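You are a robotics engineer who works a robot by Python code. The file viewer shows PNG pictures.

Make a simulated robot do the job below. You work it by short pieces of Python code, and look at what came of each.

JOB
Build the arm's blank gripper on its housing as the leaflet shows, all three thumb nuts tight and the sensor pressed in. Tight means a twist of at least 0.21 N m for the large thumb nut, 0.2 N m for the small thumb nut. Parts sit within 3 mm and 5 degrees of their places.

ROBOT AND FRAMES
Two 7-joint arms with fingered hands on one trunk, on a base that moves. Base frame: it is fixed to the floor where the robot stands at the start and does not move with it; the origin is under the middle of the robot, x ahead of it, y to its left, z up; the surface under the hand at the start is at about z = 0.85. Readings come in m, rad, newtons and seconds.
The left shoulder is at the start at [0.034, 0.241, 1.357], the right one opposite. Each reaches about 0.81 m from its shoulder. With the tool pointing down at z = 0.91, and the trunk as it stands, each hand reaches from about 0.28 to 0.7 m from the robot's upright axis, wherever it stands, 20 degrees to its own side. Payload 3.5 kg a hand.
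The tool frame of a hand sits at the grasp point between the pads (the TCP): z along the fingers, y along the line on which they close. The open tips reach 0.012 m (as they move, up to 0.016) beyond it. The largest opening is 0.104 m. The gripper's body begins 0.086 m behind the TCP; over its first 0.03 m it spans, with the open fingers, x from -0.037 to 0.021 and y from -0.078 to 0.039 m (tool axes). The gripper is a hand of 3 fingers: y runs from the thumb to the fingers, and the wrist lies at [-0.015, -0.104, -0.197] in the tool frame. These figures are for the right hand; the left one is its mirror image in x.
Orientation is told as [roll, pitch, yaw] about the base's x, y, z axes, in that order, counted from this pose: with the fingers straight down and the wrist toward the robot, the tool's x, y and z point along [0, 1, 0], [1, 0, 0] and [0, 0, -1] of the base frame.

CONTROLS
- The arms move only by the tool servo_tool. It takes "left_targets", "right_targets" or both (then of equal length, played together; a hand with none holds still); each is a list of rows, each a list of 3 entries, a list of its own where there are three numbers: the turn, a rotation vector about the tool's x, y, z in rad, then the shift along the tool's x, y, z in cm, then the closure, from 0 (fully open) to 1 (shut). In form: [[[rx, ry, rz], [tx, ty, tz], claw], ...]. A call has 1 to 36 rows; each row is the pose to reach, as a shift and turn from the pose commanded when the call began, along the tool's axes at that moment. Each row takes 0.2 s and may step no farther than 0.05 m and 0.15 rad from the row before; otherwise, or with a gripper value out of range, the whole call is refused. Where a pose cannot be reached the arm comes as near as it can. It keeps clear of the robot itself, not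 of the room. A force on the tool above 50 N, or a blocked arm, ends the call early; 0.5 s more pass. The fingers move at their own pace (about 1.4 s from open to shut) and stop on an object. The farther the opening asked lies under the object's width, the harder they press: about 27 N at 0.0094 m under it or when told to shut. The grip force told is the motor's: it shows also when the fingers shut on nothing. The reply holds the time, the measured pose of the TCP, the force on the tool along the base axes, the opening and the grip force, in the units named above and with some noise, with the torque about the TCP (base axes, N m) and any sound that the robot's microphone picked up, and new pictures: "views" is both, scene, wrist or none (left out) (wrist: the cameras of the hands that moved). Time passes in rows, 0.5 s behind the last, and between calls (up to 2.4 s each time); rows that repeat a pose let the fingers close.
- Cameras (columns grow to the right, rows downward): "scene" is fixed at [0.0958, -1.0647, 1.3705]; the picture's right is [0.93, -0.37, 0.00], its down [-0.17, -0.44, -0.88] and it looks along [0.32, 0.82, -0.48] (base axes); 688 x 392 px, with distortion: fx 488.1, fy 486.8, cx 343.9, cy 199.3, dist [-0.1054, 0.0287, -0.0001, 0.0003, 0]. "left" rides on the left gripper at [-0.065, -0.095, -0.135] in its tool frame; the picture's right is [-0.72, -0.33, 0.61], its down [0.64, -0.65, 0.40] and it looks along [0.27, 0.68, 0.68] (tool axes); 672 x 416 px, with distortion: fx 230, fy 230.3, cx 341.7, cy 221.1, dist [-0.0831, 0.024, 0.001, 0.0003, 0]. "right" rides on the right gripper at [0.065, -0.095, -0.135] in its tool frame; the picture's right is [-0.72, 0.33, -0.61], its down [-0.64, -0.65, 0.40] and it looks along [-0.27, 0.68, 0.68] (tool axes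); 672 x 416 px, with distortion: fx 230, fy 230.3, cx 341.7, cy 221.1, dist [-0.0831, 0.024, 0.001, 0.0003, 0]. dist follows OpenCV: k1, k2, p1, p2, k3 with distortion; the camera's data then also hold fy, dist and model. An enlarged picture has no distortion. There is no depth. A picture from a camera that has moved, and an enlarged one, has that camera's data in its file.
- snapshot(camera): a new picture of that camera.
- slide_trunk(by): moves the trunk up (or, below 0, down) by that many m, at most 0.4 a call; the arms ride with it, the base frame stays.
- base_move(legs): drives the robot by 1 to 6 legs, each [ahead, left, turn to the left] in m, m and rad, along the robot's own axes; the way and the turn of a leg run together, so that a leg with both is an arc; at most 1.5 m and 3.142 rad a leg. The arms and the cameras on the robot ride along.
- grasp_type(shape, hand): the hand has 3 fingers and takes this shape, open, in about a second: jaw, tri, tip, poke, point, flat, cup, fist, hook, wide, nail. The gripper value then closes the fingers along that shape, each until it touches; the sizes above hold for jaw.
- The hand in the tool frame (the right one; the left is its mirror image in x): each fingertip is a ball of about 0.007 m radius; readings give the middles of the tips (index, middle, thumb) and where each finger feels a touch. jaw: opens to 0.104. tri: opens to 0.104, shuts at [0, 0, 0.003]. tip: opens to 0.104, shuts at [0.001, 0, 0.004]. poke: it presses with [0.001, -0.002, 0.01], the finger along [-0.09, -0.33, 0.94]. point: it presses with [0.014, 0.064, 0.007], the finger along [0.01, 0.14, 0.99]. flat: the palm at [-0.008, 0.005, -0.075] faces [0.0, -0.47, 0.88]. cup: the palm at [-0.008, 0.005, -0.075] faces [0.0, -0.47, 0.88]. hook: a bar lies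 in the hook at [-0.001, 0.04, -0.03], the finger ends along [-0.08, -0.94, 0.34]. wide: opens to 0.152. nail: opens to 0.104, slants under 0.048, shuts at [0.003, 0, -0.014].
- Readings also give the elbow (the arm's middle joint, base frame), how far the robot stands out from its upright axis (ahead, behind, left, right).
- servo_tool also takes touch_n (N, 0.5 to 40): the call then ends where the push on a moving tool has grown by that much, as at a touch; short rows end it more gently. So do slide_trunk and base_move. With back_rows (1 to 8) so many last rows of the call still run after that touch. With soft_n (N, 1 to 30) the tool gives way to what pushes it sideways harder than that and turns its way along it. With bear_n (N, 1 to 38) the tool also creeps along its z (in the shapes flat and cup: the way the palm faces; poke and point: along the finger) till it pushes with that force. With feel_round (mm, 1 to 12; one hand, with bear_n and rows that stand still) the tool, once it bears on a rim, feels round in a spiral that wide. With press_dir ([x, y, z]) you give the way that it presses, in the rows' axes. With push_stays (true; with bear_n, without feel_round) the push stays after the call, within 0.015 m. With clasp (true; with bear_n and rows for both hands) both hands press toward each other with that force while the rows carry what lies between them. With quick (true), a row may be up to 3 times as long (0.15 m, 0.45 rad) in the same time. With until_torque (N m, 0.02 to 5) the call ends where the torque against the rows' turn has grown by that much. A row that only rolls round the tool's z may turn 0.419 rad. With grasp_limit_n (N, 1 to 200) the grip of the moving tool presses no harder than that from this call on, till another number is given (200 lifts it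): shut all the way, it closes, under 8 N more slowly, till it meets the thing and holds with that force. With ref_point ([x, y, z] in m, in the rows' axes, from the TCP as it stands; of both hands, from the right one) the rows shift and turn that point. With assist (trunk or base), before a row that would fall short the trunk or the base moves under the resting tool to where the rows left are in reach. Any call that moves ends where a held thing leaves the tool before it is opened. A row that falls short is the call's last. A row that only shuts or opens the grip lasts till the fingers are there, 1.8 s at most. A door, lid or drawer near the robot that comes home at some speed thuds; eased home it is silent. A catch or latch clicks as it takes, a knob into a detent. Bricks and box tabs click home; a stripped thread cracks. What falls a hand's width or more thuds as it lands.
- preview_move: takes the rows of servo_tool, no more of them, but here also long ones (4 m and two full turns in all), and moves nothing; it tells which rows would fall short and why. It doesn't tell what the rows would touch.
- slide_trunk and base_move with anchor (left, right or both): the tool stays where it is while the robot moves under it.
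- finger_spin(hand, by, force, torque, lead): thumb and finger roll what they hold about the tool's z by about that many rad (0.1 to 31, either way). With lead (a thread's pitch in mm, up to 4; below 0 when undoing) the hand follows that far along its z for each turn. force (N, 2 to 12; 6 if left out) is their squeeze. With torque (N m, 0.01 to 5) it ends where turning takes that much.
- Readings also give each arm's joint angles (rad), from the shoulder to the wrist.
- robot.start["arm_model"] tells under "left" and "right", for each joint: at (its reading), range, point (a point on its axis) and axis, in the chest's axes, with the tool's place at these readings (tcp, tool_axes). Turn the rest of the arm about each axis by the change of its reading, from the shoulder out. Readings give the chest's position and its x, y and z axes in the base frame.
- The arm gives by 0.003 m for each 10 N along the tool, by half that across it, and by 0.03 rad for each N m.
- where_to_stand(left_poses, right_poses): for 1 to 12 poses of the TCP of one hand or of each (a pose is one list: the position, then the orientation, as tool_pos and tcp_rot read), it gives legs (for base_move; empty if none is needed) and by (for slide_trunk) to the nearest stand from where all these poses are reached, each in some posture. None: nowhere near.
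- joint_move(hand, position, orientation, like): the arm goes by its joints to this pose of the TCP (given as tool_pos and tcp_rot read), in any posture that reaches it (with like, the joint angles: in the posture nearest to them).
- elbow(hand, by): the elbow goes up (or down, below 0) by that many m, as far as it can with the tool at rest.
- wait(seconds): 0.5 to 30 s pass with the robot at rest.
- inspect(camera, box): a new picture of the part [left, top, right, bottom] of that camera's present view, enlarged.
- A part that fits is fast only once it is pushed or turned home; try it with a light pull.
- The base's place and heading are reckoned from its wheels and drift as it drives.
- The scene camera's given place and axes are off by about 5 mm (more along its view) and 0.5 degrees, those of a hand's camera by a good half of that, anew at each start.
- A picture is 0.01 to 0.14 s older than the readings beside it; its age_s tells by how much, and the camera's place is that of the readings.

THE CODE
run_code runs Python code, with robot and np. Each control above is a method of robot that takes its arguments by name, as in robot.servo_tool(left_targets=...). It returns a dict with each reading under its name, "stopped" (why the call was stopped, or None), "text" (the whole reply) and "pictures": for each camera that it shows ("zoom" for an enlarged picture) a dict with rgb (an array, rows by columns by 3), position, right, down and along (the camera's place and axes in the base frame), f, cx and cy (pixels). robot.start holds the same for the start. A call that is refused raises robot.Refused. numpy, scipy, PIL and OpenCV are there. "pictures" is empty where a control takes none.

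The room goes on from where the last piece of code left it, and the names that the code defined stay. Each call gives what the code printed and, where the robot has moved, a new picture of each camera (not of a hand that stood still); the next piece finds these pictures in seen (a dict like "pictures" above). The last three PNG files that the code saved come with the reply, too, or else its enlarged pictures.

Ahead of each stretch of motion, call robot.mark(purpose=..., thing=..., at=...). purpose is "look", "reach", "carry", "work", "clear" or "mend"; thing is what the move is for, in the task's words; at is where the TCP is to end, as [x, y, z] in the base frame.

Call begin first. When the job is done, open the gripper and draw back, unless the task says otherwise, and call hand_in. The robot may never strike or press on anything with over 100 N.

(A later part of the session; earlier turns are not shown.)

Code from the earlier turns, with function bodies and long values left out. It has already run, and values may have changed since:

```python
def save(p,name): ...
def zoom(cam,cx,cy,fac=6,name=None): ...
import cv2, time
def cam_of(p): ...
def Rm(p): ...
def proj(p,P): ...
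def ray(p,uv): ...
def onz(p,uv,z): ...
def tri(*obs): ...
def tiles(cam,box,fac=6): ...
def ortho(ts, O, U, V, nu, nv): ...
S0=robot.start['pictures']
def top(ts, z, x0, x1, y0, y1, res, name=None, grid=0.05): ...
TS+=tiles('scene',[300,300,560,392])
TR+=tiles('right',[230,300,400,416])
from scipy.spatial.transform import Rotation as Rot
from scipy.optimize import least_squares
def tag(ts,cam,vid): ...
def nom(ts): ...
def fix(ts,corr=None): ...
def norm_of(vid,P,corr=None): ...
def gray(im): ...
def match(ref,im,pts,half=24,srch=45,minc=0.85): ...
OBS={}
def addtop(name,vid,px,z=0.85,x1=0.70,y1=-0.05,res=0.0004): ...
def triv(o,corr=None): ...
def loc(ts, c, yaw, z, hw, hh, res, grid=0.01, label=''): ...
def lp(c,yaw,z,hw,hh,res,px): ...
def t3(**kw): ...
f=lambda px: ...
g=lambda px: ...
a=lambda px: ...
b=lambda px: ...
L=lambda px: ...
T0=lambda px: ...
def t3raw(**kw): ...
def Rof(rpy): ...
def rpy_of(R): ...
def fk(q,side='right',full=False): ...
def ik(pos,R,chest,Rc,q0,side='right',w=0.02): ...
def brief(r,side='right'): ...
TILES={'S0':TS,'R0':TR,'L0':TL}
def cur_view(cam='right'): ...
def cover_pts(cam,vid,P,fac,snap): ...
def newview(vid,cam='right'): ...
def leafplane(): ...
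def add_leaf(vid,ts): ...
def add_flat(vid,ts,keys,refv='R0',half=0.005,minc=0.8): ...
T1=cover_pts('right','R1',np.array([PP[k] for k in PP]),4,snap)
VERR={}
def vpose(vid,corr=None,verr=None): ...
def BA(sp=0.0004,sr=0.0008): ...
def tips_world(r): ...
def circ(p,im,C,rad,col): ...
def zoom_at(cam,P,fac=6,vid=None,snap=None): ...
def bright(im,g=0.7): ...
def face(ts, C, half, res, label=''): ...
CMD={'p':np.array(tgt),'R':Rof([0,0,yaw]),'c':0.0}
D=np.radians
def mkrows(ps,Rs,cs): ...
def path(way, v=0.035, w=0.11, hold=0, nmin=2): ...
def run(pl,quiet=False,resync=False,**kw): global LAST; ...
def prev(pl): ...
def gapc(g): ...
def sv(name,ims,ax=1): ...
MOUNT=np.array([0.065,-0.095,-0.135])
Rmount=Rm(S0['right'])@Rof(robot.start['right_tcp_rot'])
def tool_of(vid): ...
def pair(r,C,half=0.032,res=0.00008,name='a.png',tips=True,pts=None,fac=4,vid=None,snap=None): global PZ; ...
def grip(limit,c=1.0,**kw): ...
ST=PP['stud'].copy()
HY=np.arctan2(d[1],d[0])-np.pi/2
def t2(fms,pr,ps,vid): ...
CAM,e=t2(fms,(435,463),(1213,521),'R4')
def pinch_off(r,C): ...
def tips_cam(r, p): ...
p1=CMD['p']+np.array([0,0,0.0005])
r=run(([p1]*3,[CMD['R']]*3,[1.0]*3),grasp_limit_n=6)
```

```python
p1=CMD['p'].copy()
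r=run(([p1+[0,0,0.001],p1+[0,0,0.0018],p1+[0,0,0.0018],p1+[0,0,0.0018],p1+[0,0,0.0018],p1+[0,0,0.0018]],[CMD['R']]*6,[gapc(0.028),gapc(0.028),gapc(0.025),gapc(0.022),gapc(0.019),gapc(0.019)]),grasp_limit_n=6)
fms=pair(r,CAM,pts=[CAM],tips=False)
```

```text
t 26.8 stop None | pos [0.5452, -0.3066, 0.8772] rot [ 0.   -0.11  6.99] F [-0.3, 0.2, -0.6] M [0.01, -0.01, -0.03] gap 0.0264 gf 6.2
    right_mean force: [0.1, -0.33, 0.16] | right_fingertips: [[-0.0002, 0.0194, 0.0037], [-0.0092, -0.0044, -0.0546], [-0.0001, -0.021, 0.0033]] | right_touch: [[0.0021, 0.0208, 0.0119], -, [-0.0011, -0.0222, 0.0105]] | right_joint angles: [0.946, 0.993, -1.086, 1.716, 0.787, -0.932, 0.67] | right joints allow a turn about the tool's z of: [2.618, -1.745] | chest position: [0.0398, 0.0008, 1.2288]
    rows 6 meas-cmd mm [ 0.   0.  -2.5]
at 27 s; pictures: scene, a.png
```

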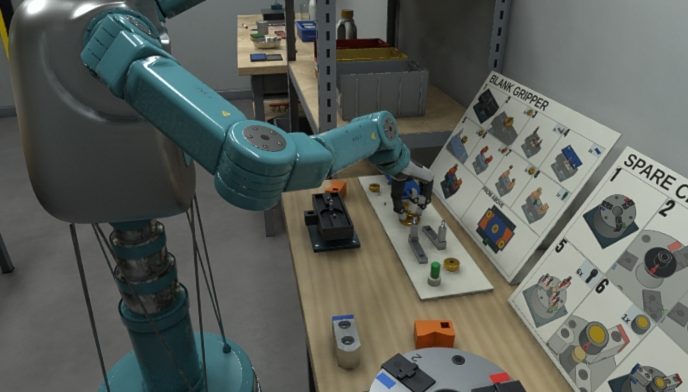

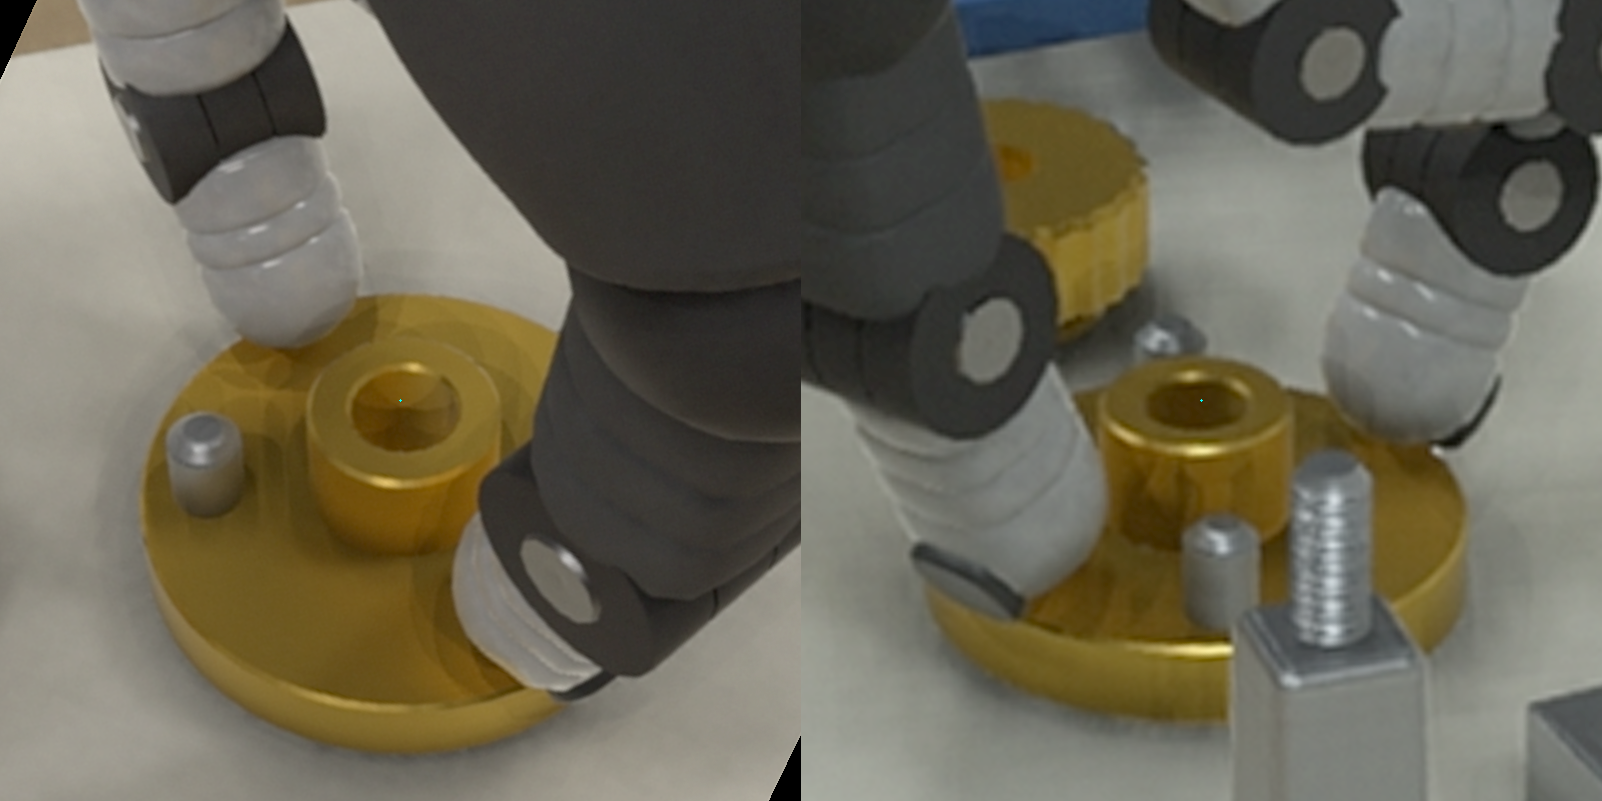

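```python
p1=CMD['p'].copy(); up=np.array([0,0,0.002])
r=run(([p1+up*0.6]+[p1+up]*6,[CMD['R']]*7,[gapc(0.030),gapc(0.030),gapc(0.030),gapc(0.026),gapc(0.022),gapc(0.019),gapc(0.019)]),grasp_limit_n=6)
fms=pair(r,CAM,pts=[CAM],tips=False)
```

```text
t 29.4 stop None | pos [0.5461, -0.3062, 0.8788] rot [ 0.   -0.11  6.99] F [-0.5, 0.7, -0.2] M [0.01, 0.01, -0.01] gap 0.0185 gf 0.1
    right_mean force: [-0.17, 0.04, 0.02] | right_fingertips: [[-0.0007, 0.0169, 0.0041], [-0.0089, -0.0049, -0.047], [-0.0002, -0.0177, 0.0031]] | right_joint angles: [0.951, 0.993, -1.084, 1.716, 0.794, -0.935, 0.667] | right joints allow a turn about the tool's z of: [2.618, -1.745] | chest position: [0.0397, 0.0008, 1.2288]
    rows 7 meas-cmd mm [ 0.9  0.4 -2.9]
at 29 s; pictures: scene, right, a.png
```

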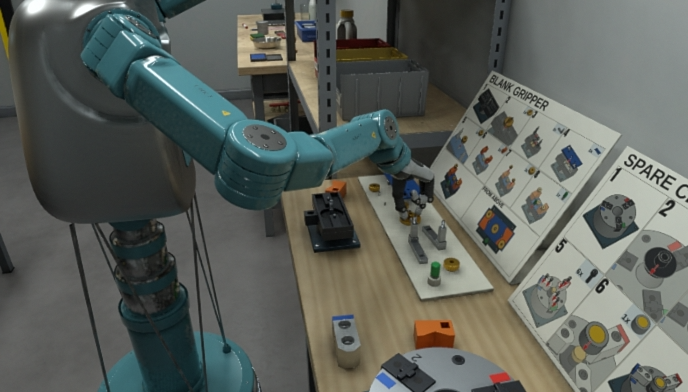

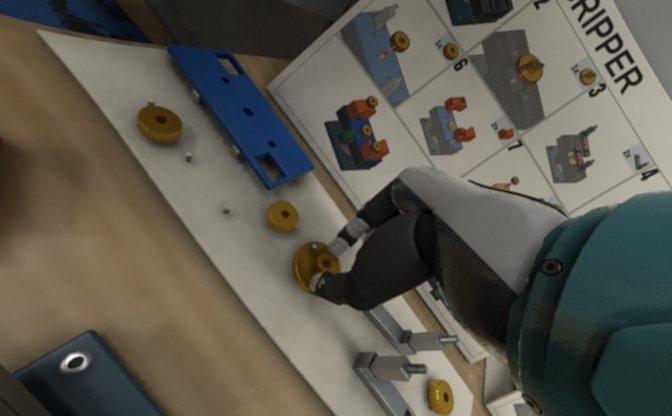

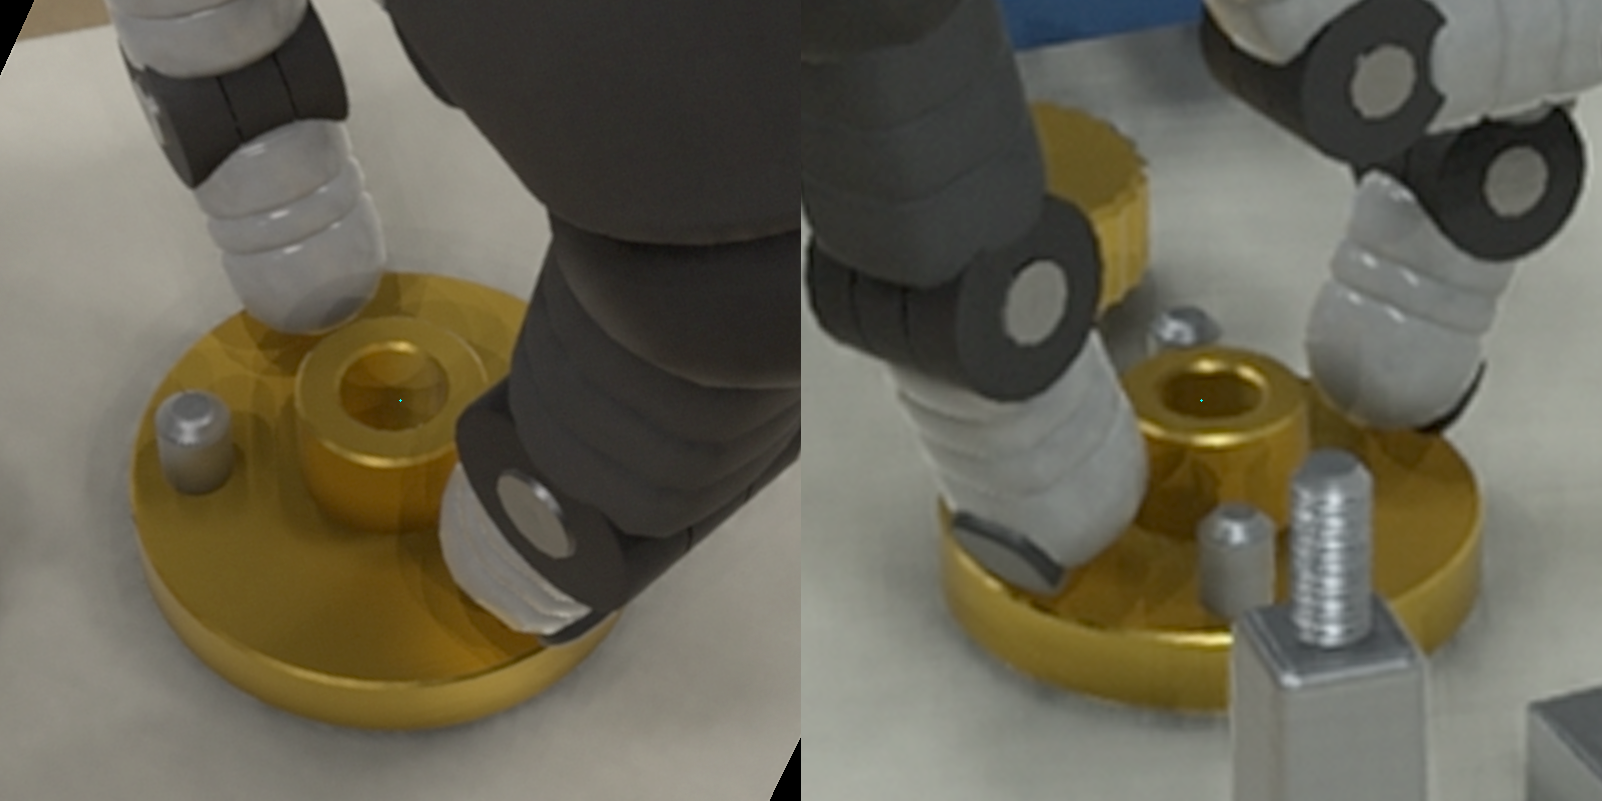

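```python
CMD['p']=CMD['p']+[0.0005,0,-0.0026]
p1=CMD['p']+CMD['R']@np.array([0.0014,0,0.0012])
r=run(([p1]*4,[CMD['R']]*4,[gapc(0.019)]*3+[1.0]),grasp_limit_n=6)
fms=pair(r,CAM,pts=[CAM],tips=False)
```

```text
t 31.1 stop None | pos [0.5455, -0.3058, 0.8785] rot [ 0.   -0.17  6.99] F [0.3, -0.7, 0.9] M [-0.01, -0.03, 0.01] gap 0.0106 gf 5.5
    right_mean force: [-0.07, 0.03, 0.31] | right_fingertips: [[0.0004, 0.0133, 0.0038], [-0.0099, -0.0038, -0.0512], [0.0001, -0.0131, 0.0027]] | right_touch: [[0.0007, 0.0083, 0.0053], -, [0.0014, -0.0083, 0.0029]] | right_joint angles: [0.948, 0.991, -1.084, 1.717, 0.787, -0.935, 0.672] | right joints allow a turn about the tool's z of: [2.618, -1.745] | chest position: [0.0397, 0.0008, 1.2288]
    rows 4 meas-cmd mm [-0.  -0.6  0.6]
at 31 s; pictures: scene, right, a.png
```

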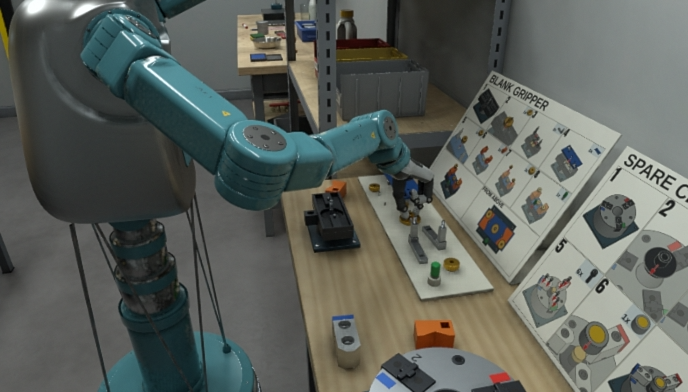

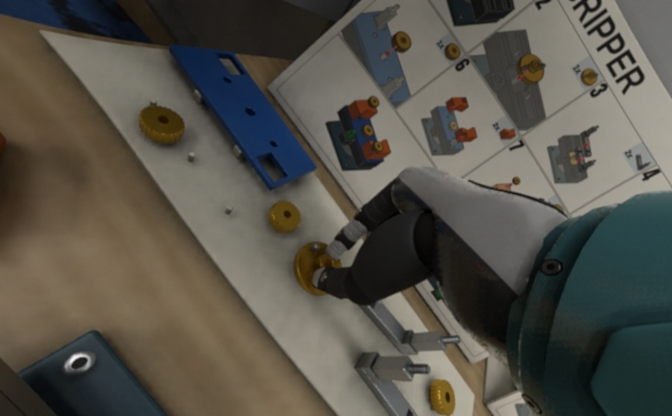

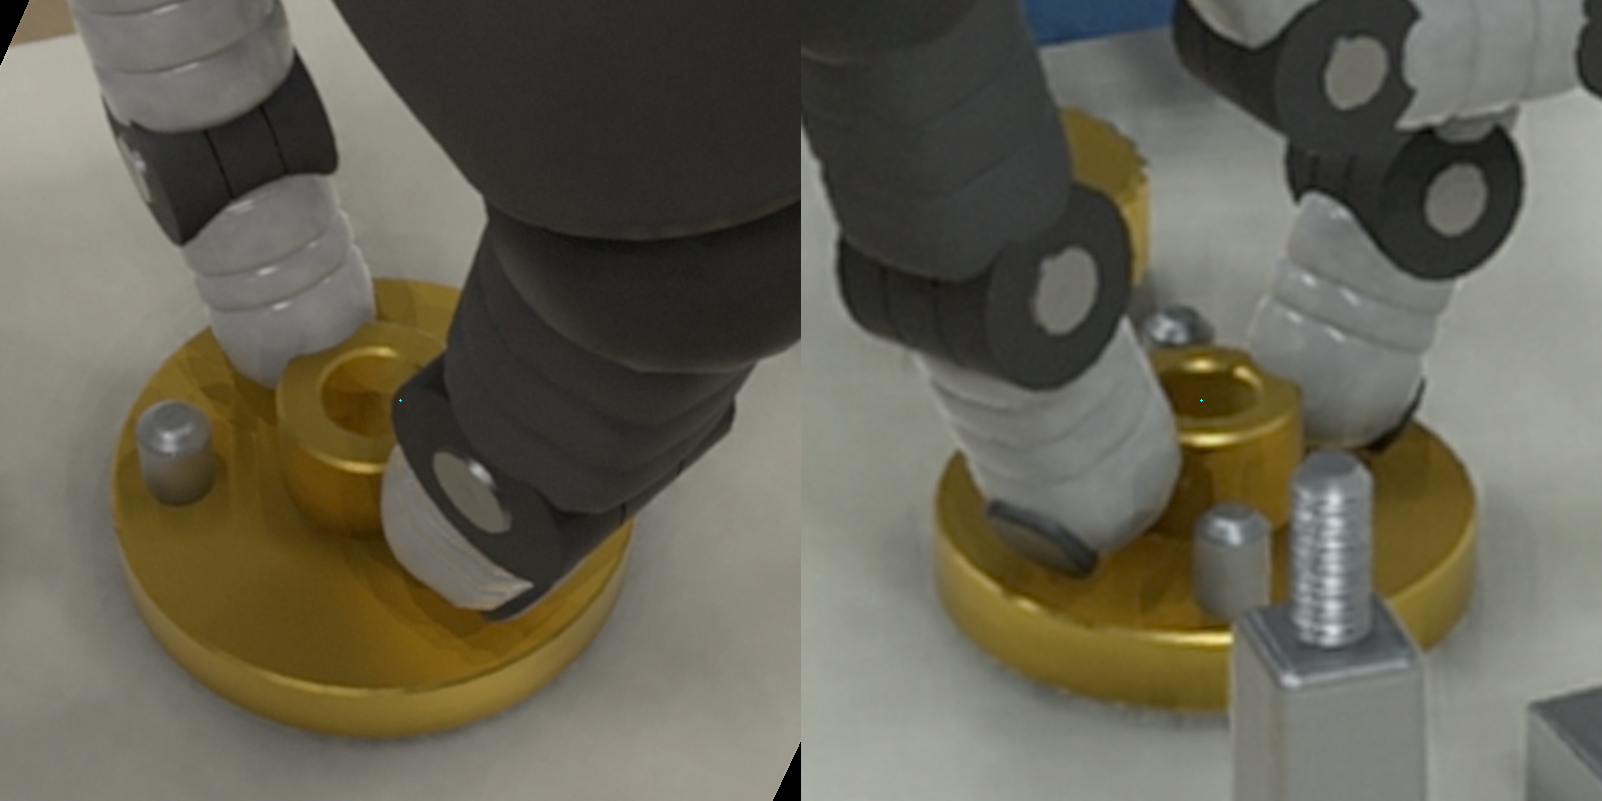

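```python
robot.mark(purpose='carry',thing='cam disc (leaflet step 2)',at=[float(ST[0]),float(ST[1]),0.911])
p1=CMD['p'].copy()
r=run(([p1+[0,0,z] for z in (0.002,0.006,0.011,0.015)],[CMD['R']]*4,[1.0]*4))
fms=pair(r,CAM+[0,0,0.015],tips=False)
```

```text
t 32.3 stop None | pos [0.5453, -0.3066, 0.8938] rot [-0.11 -0.17  6.99] F [0.0, -0.6, -0.1] M [0.0, -0.01, -0.03] gap 0.0105 gf 6.6
    right_fingertips: [[0.0004, 0.0133, 0.0038], [-0.0082, -0.0019, -0.0578], [0.0001, -0.0131, 0.0027]] | right_touch: [[0.0015, 0.0084, 0.0041], -, [0.0012, -0.0073, 0.0016]] | right_joint angles: [0.969, 1.005, -1.072, 1.745, 0.812, -0.969, 0.665] | right joints allow a turn about the tool's z of: [2.618, -1.92] | chest position: [0.0398, 0.0008, 1.2288]
    rows 4 meas-cmd mm [-0.2 -1.4  0.9]
at 32 s; pictures: scene, right, a.png
```

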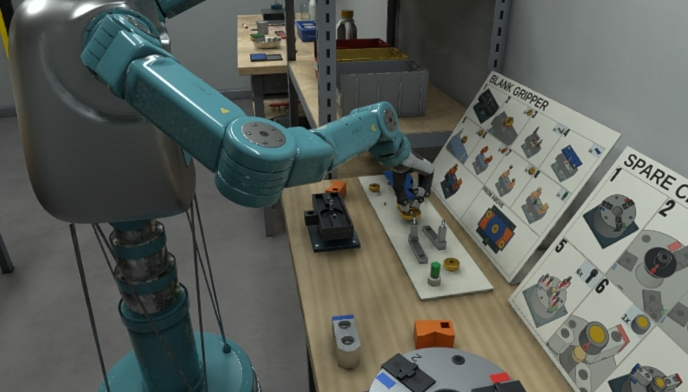

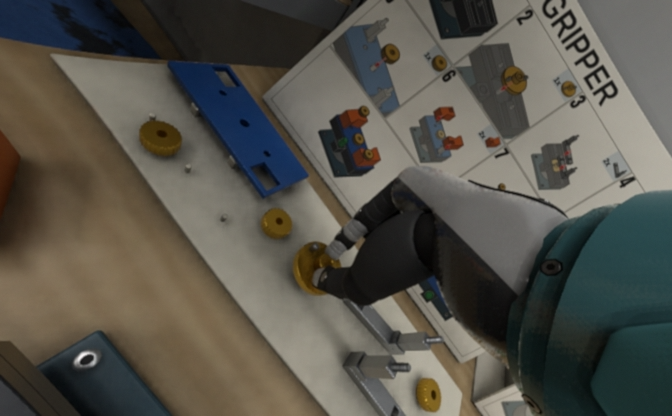

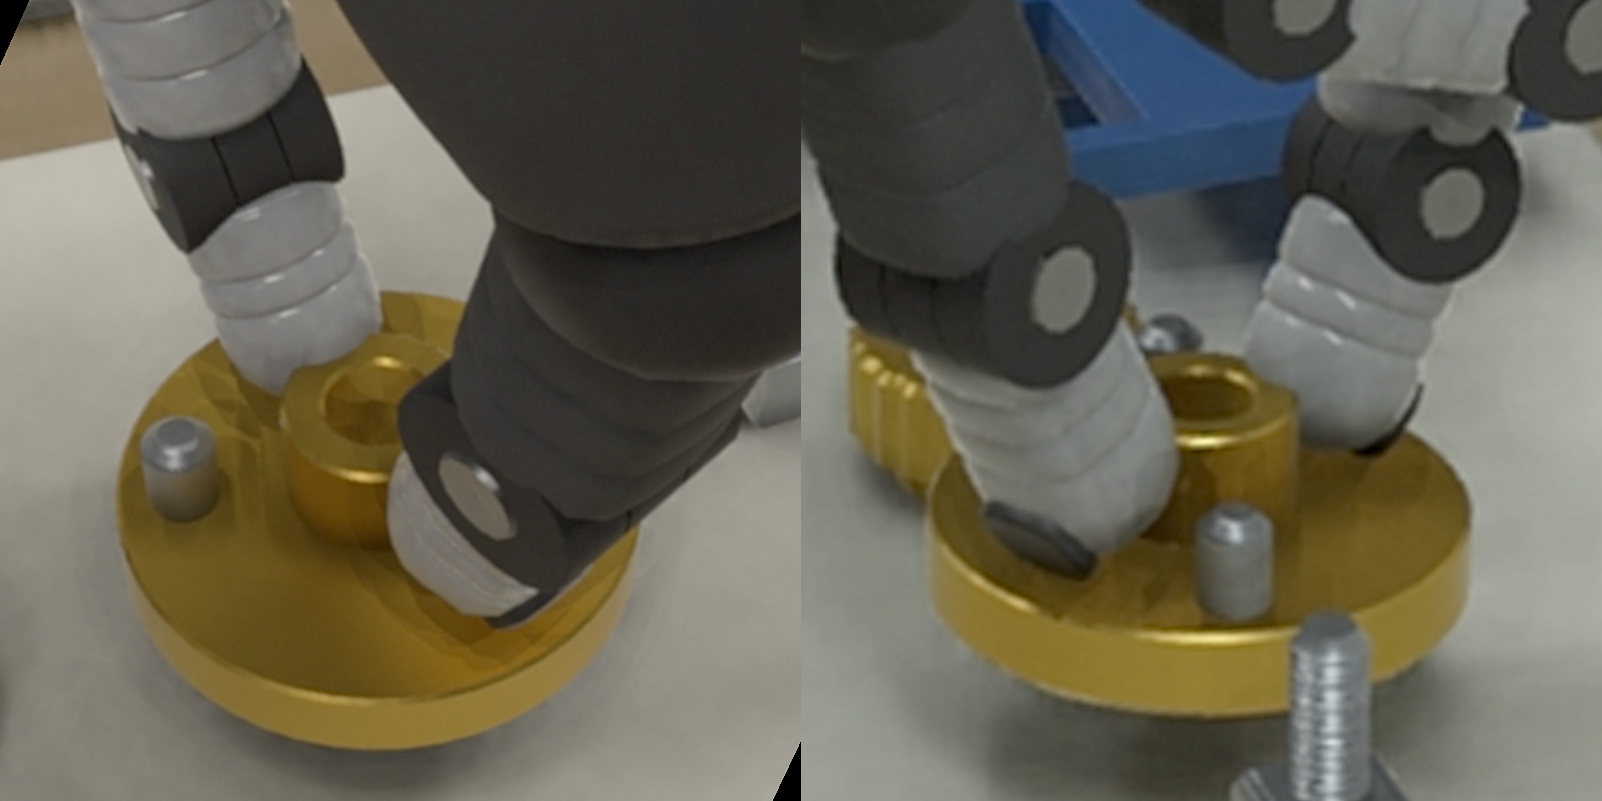

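```python
p0=CMD['p'].copy()
pl=path([(p0+[-0.012,0.002,0.035],D(0),1),((ST[0]+0.06,ST[1]-0.008,0.958),D(-45),1),((ST[0],ST[1],0.9545),D(-69.6),1)],v=0.02,w=0.11,hold=1)
r=run(pl)
snap=newview('R5')
fms=pair(r,ST+[0,0,0.010],half=0.04,res=0.0001,tips=False,vid='R5',snap=snap,pts=[ST],fac=3)
```

```text
t 36.1 stop None | pos [0.3825, -0.2823, 0.9553] rot [-1.100e-01  6.000e-02 -6.984e+01] F [-0.4, 0.2, -1.1] M [0.0, 0.0, -0.01] gap 0.01 gf 5.6
    right_fingertips: [[0.0004, 0.0133, 0.0038], [-0.0082, -0.0019, -0.0578], [0.001, -0.013, 0.0027]] | right_touch: [[0.0022, 0.0075, 0.0044], -, [0.0024, -0.0076, 0.0027]] | right_joint angles: [1.55, 0.897, -1.71, 2.313, 1.028, -2.016, 2.599] | right joints allow a turn about the tool's z of: [0.349, -0.698] | chest position: [0.0395, -0.0003, 1.2272]
    rows 17 meas-cmd mm [-0.9 -0.4  0.8]
at 36 s; pictures: scene, right, a.png
```

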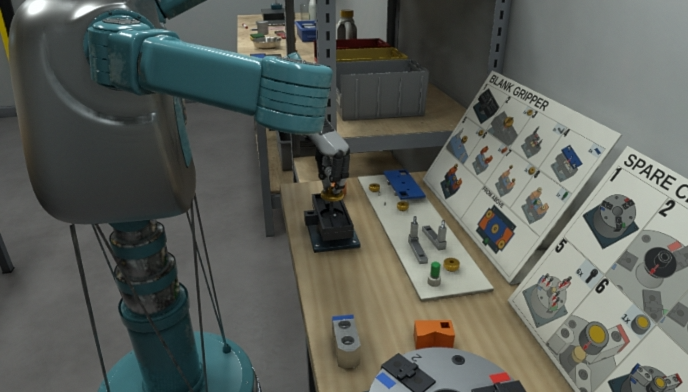

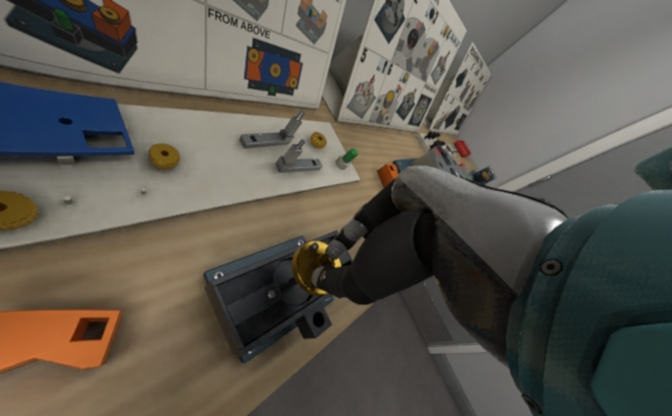

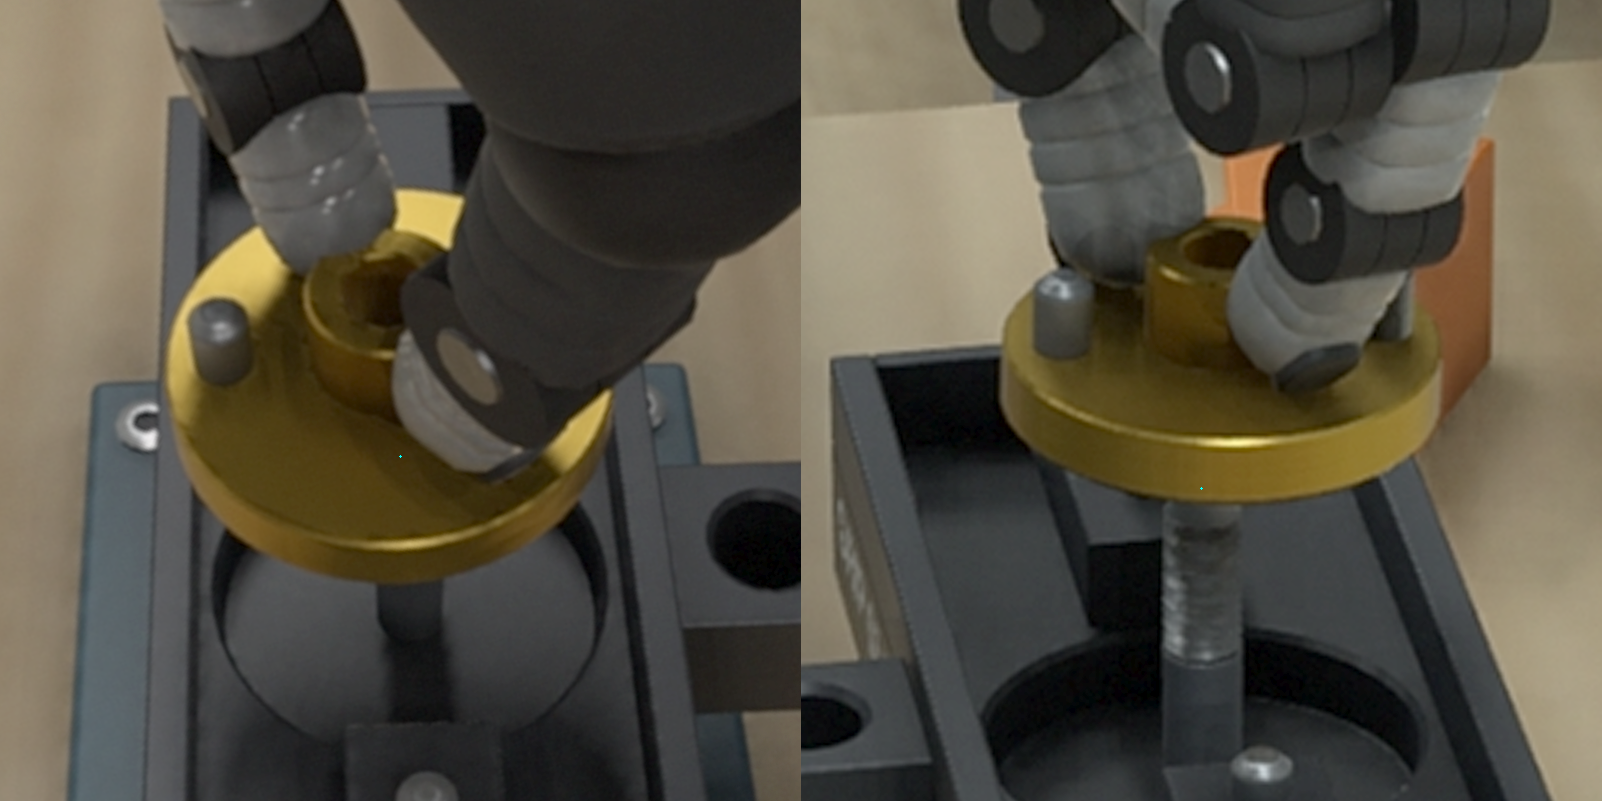

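```python
OBS_cam_old=OBS.get('camhub')
T5=tag(tiles('right',[0,0,360,380],4),'right','R5'); TILES['R5']=T5
add_leaf('R5',T5); add_flat('R5',T5,['cov_c','cov_r','nutB','nutL','jawA_h','h_fl','h_fr','h_nl','sock','ribL'],half=0.005,refv='R1' if False else 'R0',minc=0.7)
sv('b.png',[loc(T5,ST,HY,0.9064,0.08,0.055,0.000125,label='R5')])
PP=BA(sp=0.0007,sr=0.001)
for k in ('stud','h_fl','h_fr','h_nl','h_nr','nutA','nutL','cov_c'): print(k,PP[k].round(4))
```

```text
R5 leaf matches 46 offset mm [ 3.2  -0.26] [0.46 0.18]
cov_r [2.06 1.26 0.88]; nutB [2.14 1.16 0.99]; nutL [3.18 1.2  0.99]; h_fr [-0.34  1.02  0.83]; 
rms 0.195
scene [-0.301 -0.076 -0.037] [ 3.8  -2.14  7.88] sd [1.53 1.   1.61]
left [-0.119 -0.167  0.165] [-2.69  1.97 -3.2 ] sd [1.03 0.99 0.98]
right [ 0.207 -0.249  0.28 ] [ 1.47  0.62 -0.86] sd [0.45 0.44 0.58]
  R0 [ 1.1  -0.66 -0.72] [ 0.4   0.12 -0.42]
  L0 [-0.37 -0.03 -0.04] [-0.32  0.29  0.37]
  R1 [-0.11  0.43 -1.38] [ 0.08 -0.05 -0.13]
  R2 [-0.49  0.09  1.2 ] [-0.35  0.42  0.41]
  R3 [-0.36 -0.32  0.27] [-0.42  0.05 -0.65]
  R4 [-0.24 -0.28 -0.5 ] [-0.01 -1.41  0.35]
  R5 [0.73 0.62 1.08] [0.81 0.49 0.31]
stud [ 0.3828 -0.2821  0.9248]
h_fl [ 0.4237 -0.2183  0.9059]
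h_fr [ 0.399  -0.3556  0.9058]
h_nl [ 0.3683 -0.2082  0.906 ]
h_nr [ 0.3424 -0.3457  0.9064]
nutA [ 0.5351 -0.1531  0.8694]
nutL [ 0.5344 -0.4787  0.8709]
cov_c [ 0.6012 -0.1694  0.8724]
at 36 s; pictures: b.png
```

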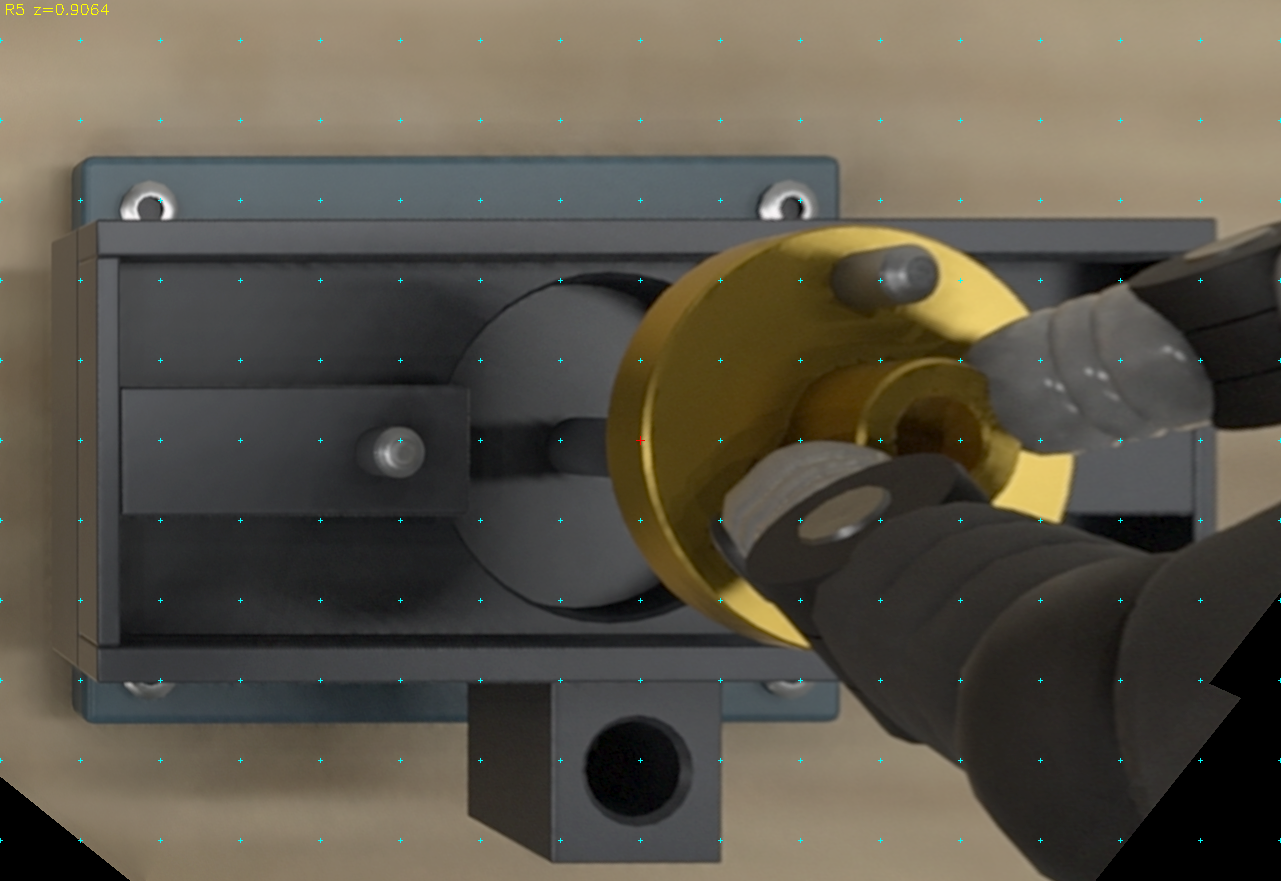

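```python
from scipy.ndimage import gaussian_filter1d, map_coordinates
def seg(a,b,step=2.0,trim=1.0):
    a=np.array(a,float);b=np.array(b,float);L_=np.linalg.norm(b-a);t=(b-a)/L_; s=np.arange(trim,L_-trim+1e-6,step)
    return np.c_[(a+np.outer(s,t))/1000,np.tile(t,(len(s),1))]
def ring(c,rad,step=2.0,a0=0,a1=360):
    n_=max(8,int(np.radians(a1-a0)*rad/step)); t=np.radians(np.linspace(a0,a1,n_,endpoint=False))
    return np.c_[(np.array(c,float)+rad*np.c_[np.cos(t),np.sin(t),0*t])/1000,np.c_[-np.sin(t),np.cos(t),0*t]]
def poly(pts,z,step=2.0,closed=True):
    n_=len(pts); return np.vstack([seg(list(pts[i])+[z],list(pts[(i+1)%n_])+[z],step) for i in range(n_ if closed else n_-1)])
def rect(x0,x1,y0,y1,z,step=2.0): return poly([(x0,y0),(x1,y0),(x1,y1),(x0,y1)],z,step)
def Rz(a): return Rot.from_euler('z',a).as_matrix()
def xf(E,pose): p,R=pose; return np.c_[E[:,:3]@R.T+p,E[:,3:]@R.T]
def sample(ps,P):
    out=np.full((len(P),3),np.nan); best=np.full(len(P),0.0)
    for p in ps:
        H,W=p['rgb'].shape[:2]; uv=proj(p,P); front=(P-p['position'])@p['along']>0.02
        m=np.minimum(np.minimum(uv[:,0],W-1-uv[:,0]),np.minimum(uv[:,1],H-1-uv[:,1]))*front; k=m>best
        if k.any():
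            if 'g' not in p: p['g']=(p['rgb']/255.)**0.6
            out[k]=np.stack([map_coordinates(p['g'][...,c],[uv[k,1],uv[k,0]],order=1) for c in range(3)],1); best[k]=m[k]
    return out
def hidden(cam,P,occ):
    h=np.zeros(len(P),bool)
    for o in occ:
        d=P-cam; L_=np.linalg.norm(d,axis=1); d=d/L_[:,None]
        if o[0]=='s':
            w=o[1]-cam; t=d@w; h|=(w@w-t*t<o[2]**2)&(t<L_)
        else:
            _,(p,R),lo,hi=o; c=R.T@(cam-p); dd=d@R; lo=np.array(lo)/1000; hi=np.array(hi)/1000
            with np.errstate(all='ignore'):
                t1=(lo-c)/dd;t2=(hi-c)/dd
            tn=np.minimum(t1,t2).max(1); tf=np.maximum(t1,t2).min(1)
            if o[0]=='c':
                a_=dd[:,0]**2+dd[:,1]**2; cc=c[:2]-(lo[:2]+hi[:2])/2; b_=dd[:,:2]@cc; q=b_*b_-a_*(cc@cc-((hi[0]-lo[0])/2)**2); sq=np.sqrt(np.maximum(q,0))
                tn=np.maximum(tn,(-b_-sq)/a_); tf=np.where(q>0,np.minimum(tf,(-b_+sq)/a_),-1)
            h|=(np.minimum(tf,L_)-tn>0.0012)&(tf>0)
    return h
def edges(ps,E,rng,occ=(),thr=0.018):
    cam=ps[0]['position']; E=E[~hidden(cam,E[:,:3],occ)]; P=E[:,:3];T=E[:,3:]
    if len(P)==0: return E,np.zeros((0,3)),np.zeros(0),np.zeros(0,bool)
    d=P-cam; d/=np.linalg.norm(d,axis=1,keepdims=True); N=np.cross(T,d); nn=np.linalg.norm(N,axis=1); N/=nn[:,None]
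    s=np.arange(-rng-0.5,rng+0.5001,0.05)/1000; tt=np.array([-0.5,-0.25,0,0.25,0.5])/1000
    Q=P[:,None,None]+s[None,:,None,None]*N[:,None,None]+tt[None,None,:,None]*T[:,None,None]
    c=sample(ps,Q.reshape(-1,3)).reshape(len(P),len(s),5,3).mean(2); ok=~np.isnan(c).any((1,2)); c=np.nan_to_num(c)
    gq=np.linalg.norm(gaussian_filter1d(c,3.5,axis=1,order=1),axis=2)/0.05*0.3
    w=gq*np.exp(-0.5*(s*1000/rng/0.8)**2)*(abs(s*1000)<=rng); pk=(gq>=np.roll(gq,1,1))&(gq>=np.roll(gq,-1,1)); j=(w*pk).argmax(1)
    st=(gq*pk)[np.arange(len(P)),j]; ok&=(st>thr)&(nn>0.25)&(j>0)
    return E,N,s[j],ok
def inv(pose,P): return (P-pose[0])@pose[1]
def fit(parts,views,rngs=(2.5,1.5,0.9,0.6),occ=lambda:[],verbose=True):
    # parts: dict name -> dict(E=edges or fn(cam), pose=(p,R), sp=, sr=(tilt,yaw), occ=fn(pose)); views: dict vid -> (tiles, free?)
    free=[k for k,v in parts.items() if v.get('sp')]; fv=[v for v,(t,f) in views.items() if f]
    for v in fv: VERR.setdefault(v,np.zeros(6))
    pose0={k:parts[k]['pose'] for k in free}
    for rng in rngs:
        data=[]; oc=list(occ())
        for k,pt in parts.items(): oc+=pt['occ'](pt['pose']) if 'occ' in pt else []
        for v,(ts,f) in views.items():
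            ps=fix(ts); cam=ps[0]['position']
            for k,pt in parts.items():
                if not(f or k in free): continue
                E0=pt['E'](inv(pt['pose'],cam)) if callable(pt['E']) else pt['E']
                E,N,s,ok=edges(ps,xf(E0,pt['pose']),rng,oc)
                if ok.any(): data.append((v,k,inv(pt['pose'],E[ok,:3]),E[ok,:3]+N[ok]*s[ok,None],N[ok],cam))
        def res(x):
            r=[];po={k:parts[k]['pose'] for k in parts}; pr=[]
            for i,k in enumerate(free):
                p,R=parts[k]['pose']; po[k]=(p+x[6*i:6*i+3],Rot.from_rotvec(x[6*i+3:6*i+6]).as_matrix()@R)
                tl,yw=parts[k]['sr']; pr+=[(po[k][0]-pose0[k][0])/parts[k]['sp'],Rot.from_matrix(po[k][1]@pose0[k][1].T).as_rotvec()/np.array([tl,tl,yw])]
            dv={v:x[6*(len(free)+i):6*(len(free)+i)+6] for i,v in enumerate(fv)}
            for v in fv: e=VERR[v]+dv[v]; pr+=[e[:3]/0.0015,e[3:]/0.0012]
            for v,k,Pm,Po,N,cam in data:
                if v in dv: Po=cam+dv[v][3:]+Rot.from_rotvec(dv[v][:3]).apply(Po-cam)
                r.append(((Pm@po[k][1].T+po[k][0]-Po)*N).sum(1))
            res.r=r; res.po=po; res.dv=dv; r=np.concatenate(r)/max(0.00012,rng*0.00022)
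            return np.concatenate([np.sign(r)*np.sqrt(np.log1p(r*r))*0.7]+pr)
        s=least_squares(res,np.zeros(6*(len(free)+len(fv))),x_scale=0.001); res(s.x)
        for k in free: parts[k]['pose']=res.po[k]
        for v in fv: VERR[v]=VERR[v]+res.dv[v]
    if verbose:
        print('  '+'; '.join('%s/%s n=%d in=%d'%(d[0],d[1],len(r),(abs(r)<0.00025).sum()) for d,r in zip(data,res.r)))
        for v in fv: print('  view',v,'err mm',(VERR[v][3:]*1000).round(2),'mrad',(VERR[v][:3]*1000).round(1))
    return parts
def overlay(parts,ts,C,half,res,occ=()):
    im,fm=face(ts,np.array(C,float),half,res); c0=fm((0,0)); u=fm((1,0))-c0; v=fm((0,1))-c0; pos=fix(ts[:1])[0]['position']; nn=np.cross(u,v)
    oc=list(occ)
    for k,pt in parts.items(): oc+=pt['occ'](pt['pose']) if 'occ' in pt else []
    for k,pt in parts.items():
        E0=pt['E'](inv(pt['pose'],pos)) if callable(pt['E']) else pt['E']; P=xf(E0,pt['pose'])[:,:3]; P=P[~hidden(pos,P,oc)]
        d=P-pos; Y=pos+d*(((c0-pos)@nn)/(d@nn))[:,None]
        for a_,b_ in zip((Y-c0)@u/(u@u),(Y-c0)@v/(v@v)): cv2.circle(im,(int(round(a_)),int(round(b_))),1,(255,0,0) if pt.get('sp') else (0,255,255),-1)
    return im
def sil(cam,c,rad,z0,z1,step=1.5):
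    d=cam[:2]*1000-np.array(c); d/=np.linalg.norm(d); t=np.array([-d[1],d[0]])
    return np.vstack([seg(list(c+s*rad*t)+[z0],list(c+s*rad*t)+[z1],step,0.8) for s in(1,-1)])
# housing frame: x across (to the far side), y along (to the left), z=0 at its top
HE=np.vstack([rect(-28.75,28.75,-69.9,69.9,0),rect(-24.6,24.6,-67,67,0,3),poly([(7.9,67),(7.9,23.8),(-7.9,23.8),(-7.9,67)],0,closed=False),poly([(7.9,-67),(7.9,-23.8),(-7.9,-23.8),(-7.9,-67)],0,closed=False),
  poly([(-28.75,10.7),(-51.5,10.7),(-51.5,-10.7),(-28.75,-10.7)],-4.2,closed=False)])
HOUS={'E':HE,'pose':(np.array([0.3832,-0.2820,0.9060]),Rz(HY)),'sp':0.002,'sr':(0.002,0.02)}
fit({'h':HOUS},{'S0':(TS,False),'R0':(TR,True),'R1':(T1,True)},rngs=(1.2,0.8,0.5))
HP=HOUS['pose']; print(HP[0],np.degrees(Rot.from_matrix(HP[1]).as_euler('xyz')),'stud in housing',inv(HP,PP['stud'])*1000,'sock',inv(HP,PP['sock'])*1000)
HOUS={'E':HE,'pose':HP}
def hrel(pose):
    return (inv(HP,pose[0])*1000).round(2),np.degrees(Rot.from_matrix(HP[1].T@pose[1]).as_euler('xyz')).round(2)
# cam frame: z=0 at its bottom, pins on x
def camE(cam):
    az=np.degrees(np.arctan2(cam[1],cam[0]))
    return np.vstack([ring((0,0,7.6),21.4,1.5,az+100,az+260),ring((0,0,0.2),21.4,1.5,az-80,az+80),sil(cam,np.zeros(2),21.5,0.5,7.5,1),sil(cam,np.zeros(2),7.7,8,17,1),ring((0,0,17.4),4.35,1)]+[sil(cam,np.array([s*16.2,0]),3,8,14,0.6) for s in(1,-1)])
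def camO(po): return [('c',po,(-21.2,-21.2,0),(21.2,21.2,7.6)),('c',po,(-7.4,-7.4,0),(7.4,7.4,17))]
def fingers(r,p):
    Rt=Rm(p).T@Rmount; P0=np.array(p['position'])-Rt@MOUNT; o=[]; T_=np.array(r['right_fingertips'])
    for i,t in enumerate(T_):
        if i==1 and r['right_shape'] in('tip','nail'): pts=[(t,9),(np.array([-0.009,0.012,-0.035]),11),(np.array([-0.009,0.03,-0.04]),11)]
        else:
            sg=-1 if i==2 else 1; j=t+[0,sg*0.009,-0.014]; base=np.array([t[0],sg*0.038,-0.075])
            pts=[(t,9),((t+j)/2,10),(j,11.5)]+[(j+(base-j)*u,11+(8 if i==2 else 2)*u) for u in np.linspace(0.15,1,7)]
        o+=[('s',P0+Rt@c,rad/1000) for c,rad in pts]
    return o
def see(r,vid,C,span,fac=5,hous=True):
    snap=newview(vid); B=np.array([C+np.array([i,j,k])*span for i in(-1,1) for j in(-1,1) for k in(-0.5,0.5)])
    if hous: B=np.vstack([B,xf(HE,HP)[::10,:3]])
    tr=cover_pts('right',vid,B,fac,snap); ts=cover_pts('scene','S0',B[:8],6,dict(S0['scene']))
    return tr,ts,fingers(r,snap)
tr,ts,fo=see(r,'R5',ST+[0,0,0.012],0.03)
CAMP={'E':camE,'occ':camO,'pose':(np.array([ST[0]+0.002,ST[1],0.932]),Rz(HY)),'sp':0.004,'sr':(0.05,0.06)}
parts={'h':HOUS,'cam':CAMP}
fit(parts,{'R5':(tr,True),'S0':(ts,False)},occ=lambda:fo); print('cam in housing',hrel(CAMP['pose']))
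sv('a.png',[overlay(parts,t,ST+[0,0,0.005],0.045,0.00011,fo) for t in (tr,ts)])
```

```text
S0/h n=426 in=364; R0/h n=436 in=374; R1/h n=436 in=381
  view R0 err mm [ 0.47  0.09 -0.74] mrad [ 0.7 -0.6 -1.6]
  view R1 err mm [ 0.06 -0.26 -0.18] mrad [-0.   0.5 -2.3]
[ 0.38286303 -0.28258576  0.90676242] [ -0.10681984  -0.13571297 -10.3421528 ] stud in housing [-0.13537809  0.4376918  17.99671337] sock [-40.81655093   0.34274337  -4.71390025]
  R5/h n=290 in=223; R5/cam n=92 in=70; S0/cam n=101 in=70
  view R5 err mm [ 1.08  0.16 -1.15] mrad [-0.4 -0.8 -1.4]
cam in housing (array([ 2.  ,  1.3 , 27.15]), array([0.15, 0.96, 3.45]))
at 36 s; pictures: a.png
```

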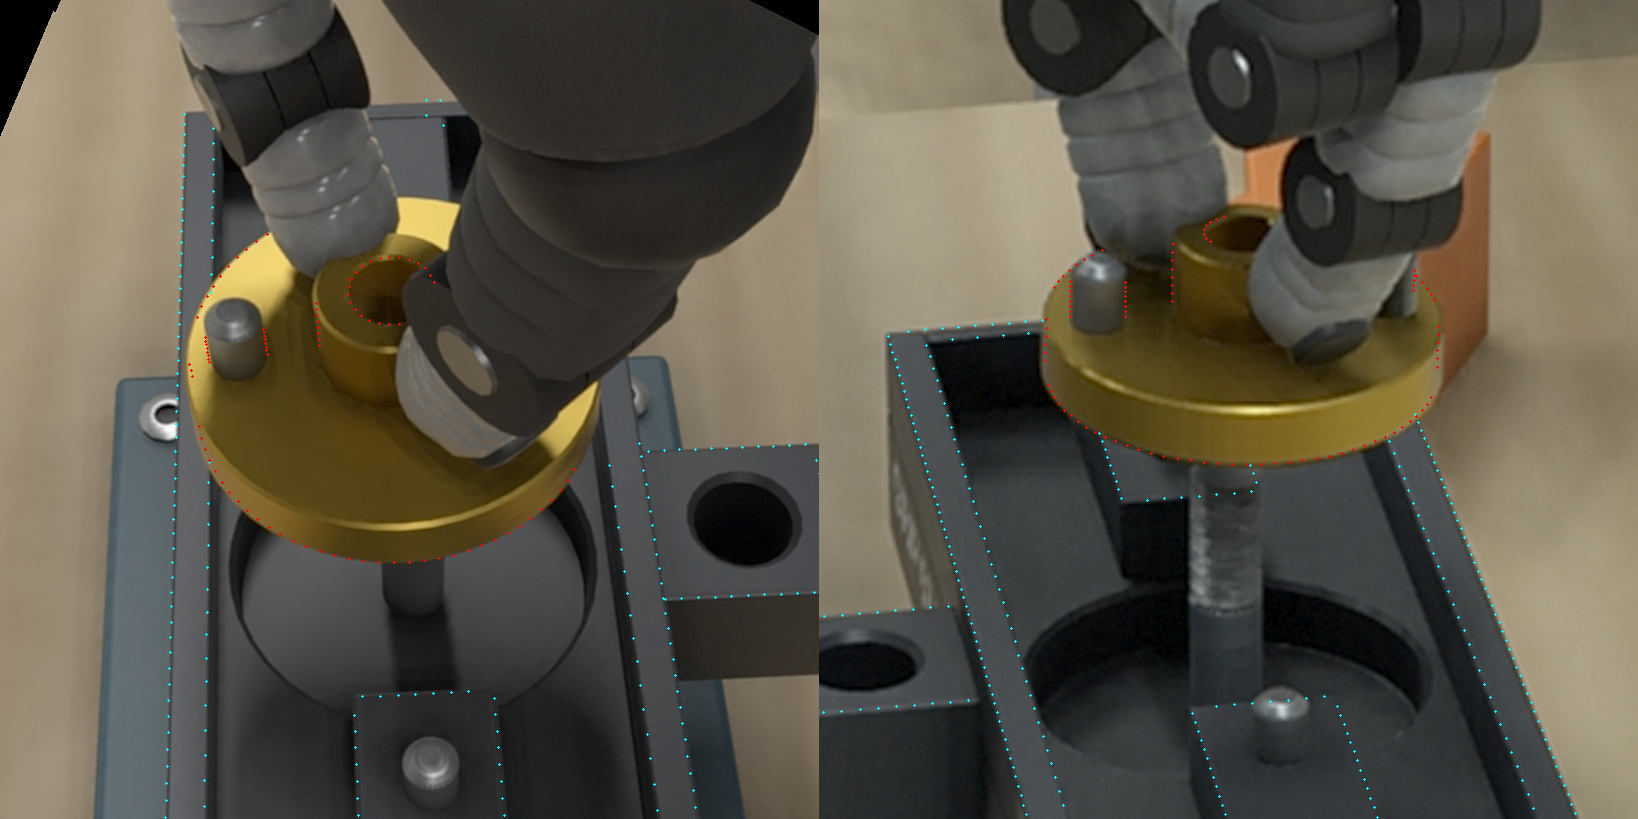

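```python
def hpose(x,y,z,yaw=0): return (HP[0]+HP[1]@np.array([x,y,z])/1000,HP[1]@Rz(D(yaw)))
def aligned(part,target,tilt=0.0):
    rv=Rot.from_matrix(target[1]@part[1].T).as_rotvec()*np.array([tilt,tilt,1]); dR=Rot.from_rotvec(rv).as_matrix()
    return target[0]+dR@(CMD['p']-part[0]), dR@CMD['R']
def carried(part,old):
    dR=CMD['R']@old[1].T; return (CMD['p']+dR@(part[0]-old[0]),dR@part[1])
def cmd(): return (CMD['p'].copy(),CMD['R'].copy())
NV=[5]
def measure(r,name,part,others=None,span=0.03,half=0.045,res=0.00011,dz=0.005,C=None,rngs=(2.5,1.5,0.9,0.6),hous=True):
    global tr,ts,fo
    NV[0]+=1; vid='R%d'%NV[0]; C=part['pose'][0]+[0,0,dz] if C is None else np.array(C)
    tr,ts,fo=see(r,vid,C,span,hous=hous); parts={name:part}
    if hous: parts['h']=HOUS
    parts.update(others or {})
    if hous: fit({k:dict(v,sp=None) for k,v in parts.items() if k!=name},{vid:(tr,True)},occ=lambda:fo+part['occ'](part['pose']),rngs=(2.5,1.2),verbose=False)
    fit(parts,{vid:(tr,hous),'S0':(ts,False)},occ=lambda:fo,rngs=rngs); print(name,'in housing',hrel(part['pose']))
    sv('a.png',[overlay(parts,t,C,half,res,fo) for t in (tr,ts)]); return parts
old=cmd(); p,R=aligned(CAMP['pose'],hpose(0,0,20.7))
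r=run(path([(p+[0,0,0.003],R,1),(p,R,1)],v=0.003,hold=1),touch_n=2)
CAMP['pose']=carried(CAMP['pose'],old)
measure(r,'cam',CAMP);
```

```text
t 37.6 stop None | pos [0.3812, -0.2831, 0.9485] rot [ -0.17  -0.11 -73.22] F [-0.4, -0.3, -1.3] M [0.0, -0.04, 0.0] gap 0.01 gf 6.8
    right_fingertips: [[0.0004, 0.0133, 0.0038], [-0.0082, -0.0019, -0.0578], [0.001, -0.013, 0.0027]] | right_touch: [[0.002, 0.0082, 0.0043], -, [0.0018, -0.0071, 0.0032]] | right_joint angles: [1.621, 0.871, -1.813, 2.29, 1.08, -1.97, 2.69] | right joints allow a turn about the tool's z of: [0.349, -0.873] | chest position: [0.0395, -0.0002, 1.2269]
    rows 5 meas-cmd mm [-0.  -0.4  0.5]
  R6/cam n=94 in=73; R6/h n=289 in=239; S0/cam n=94 in=73
  view R6 err mm [ 2.52 -0.45 -0.63] mrad [-0.1 -1.  -3.8]
cam in housing (array([ 0.66,  0.24, 20.24]), array([-0.07,  0.83, -3.1 ]))
at 38 s; pictures: scene, right, a.png
```

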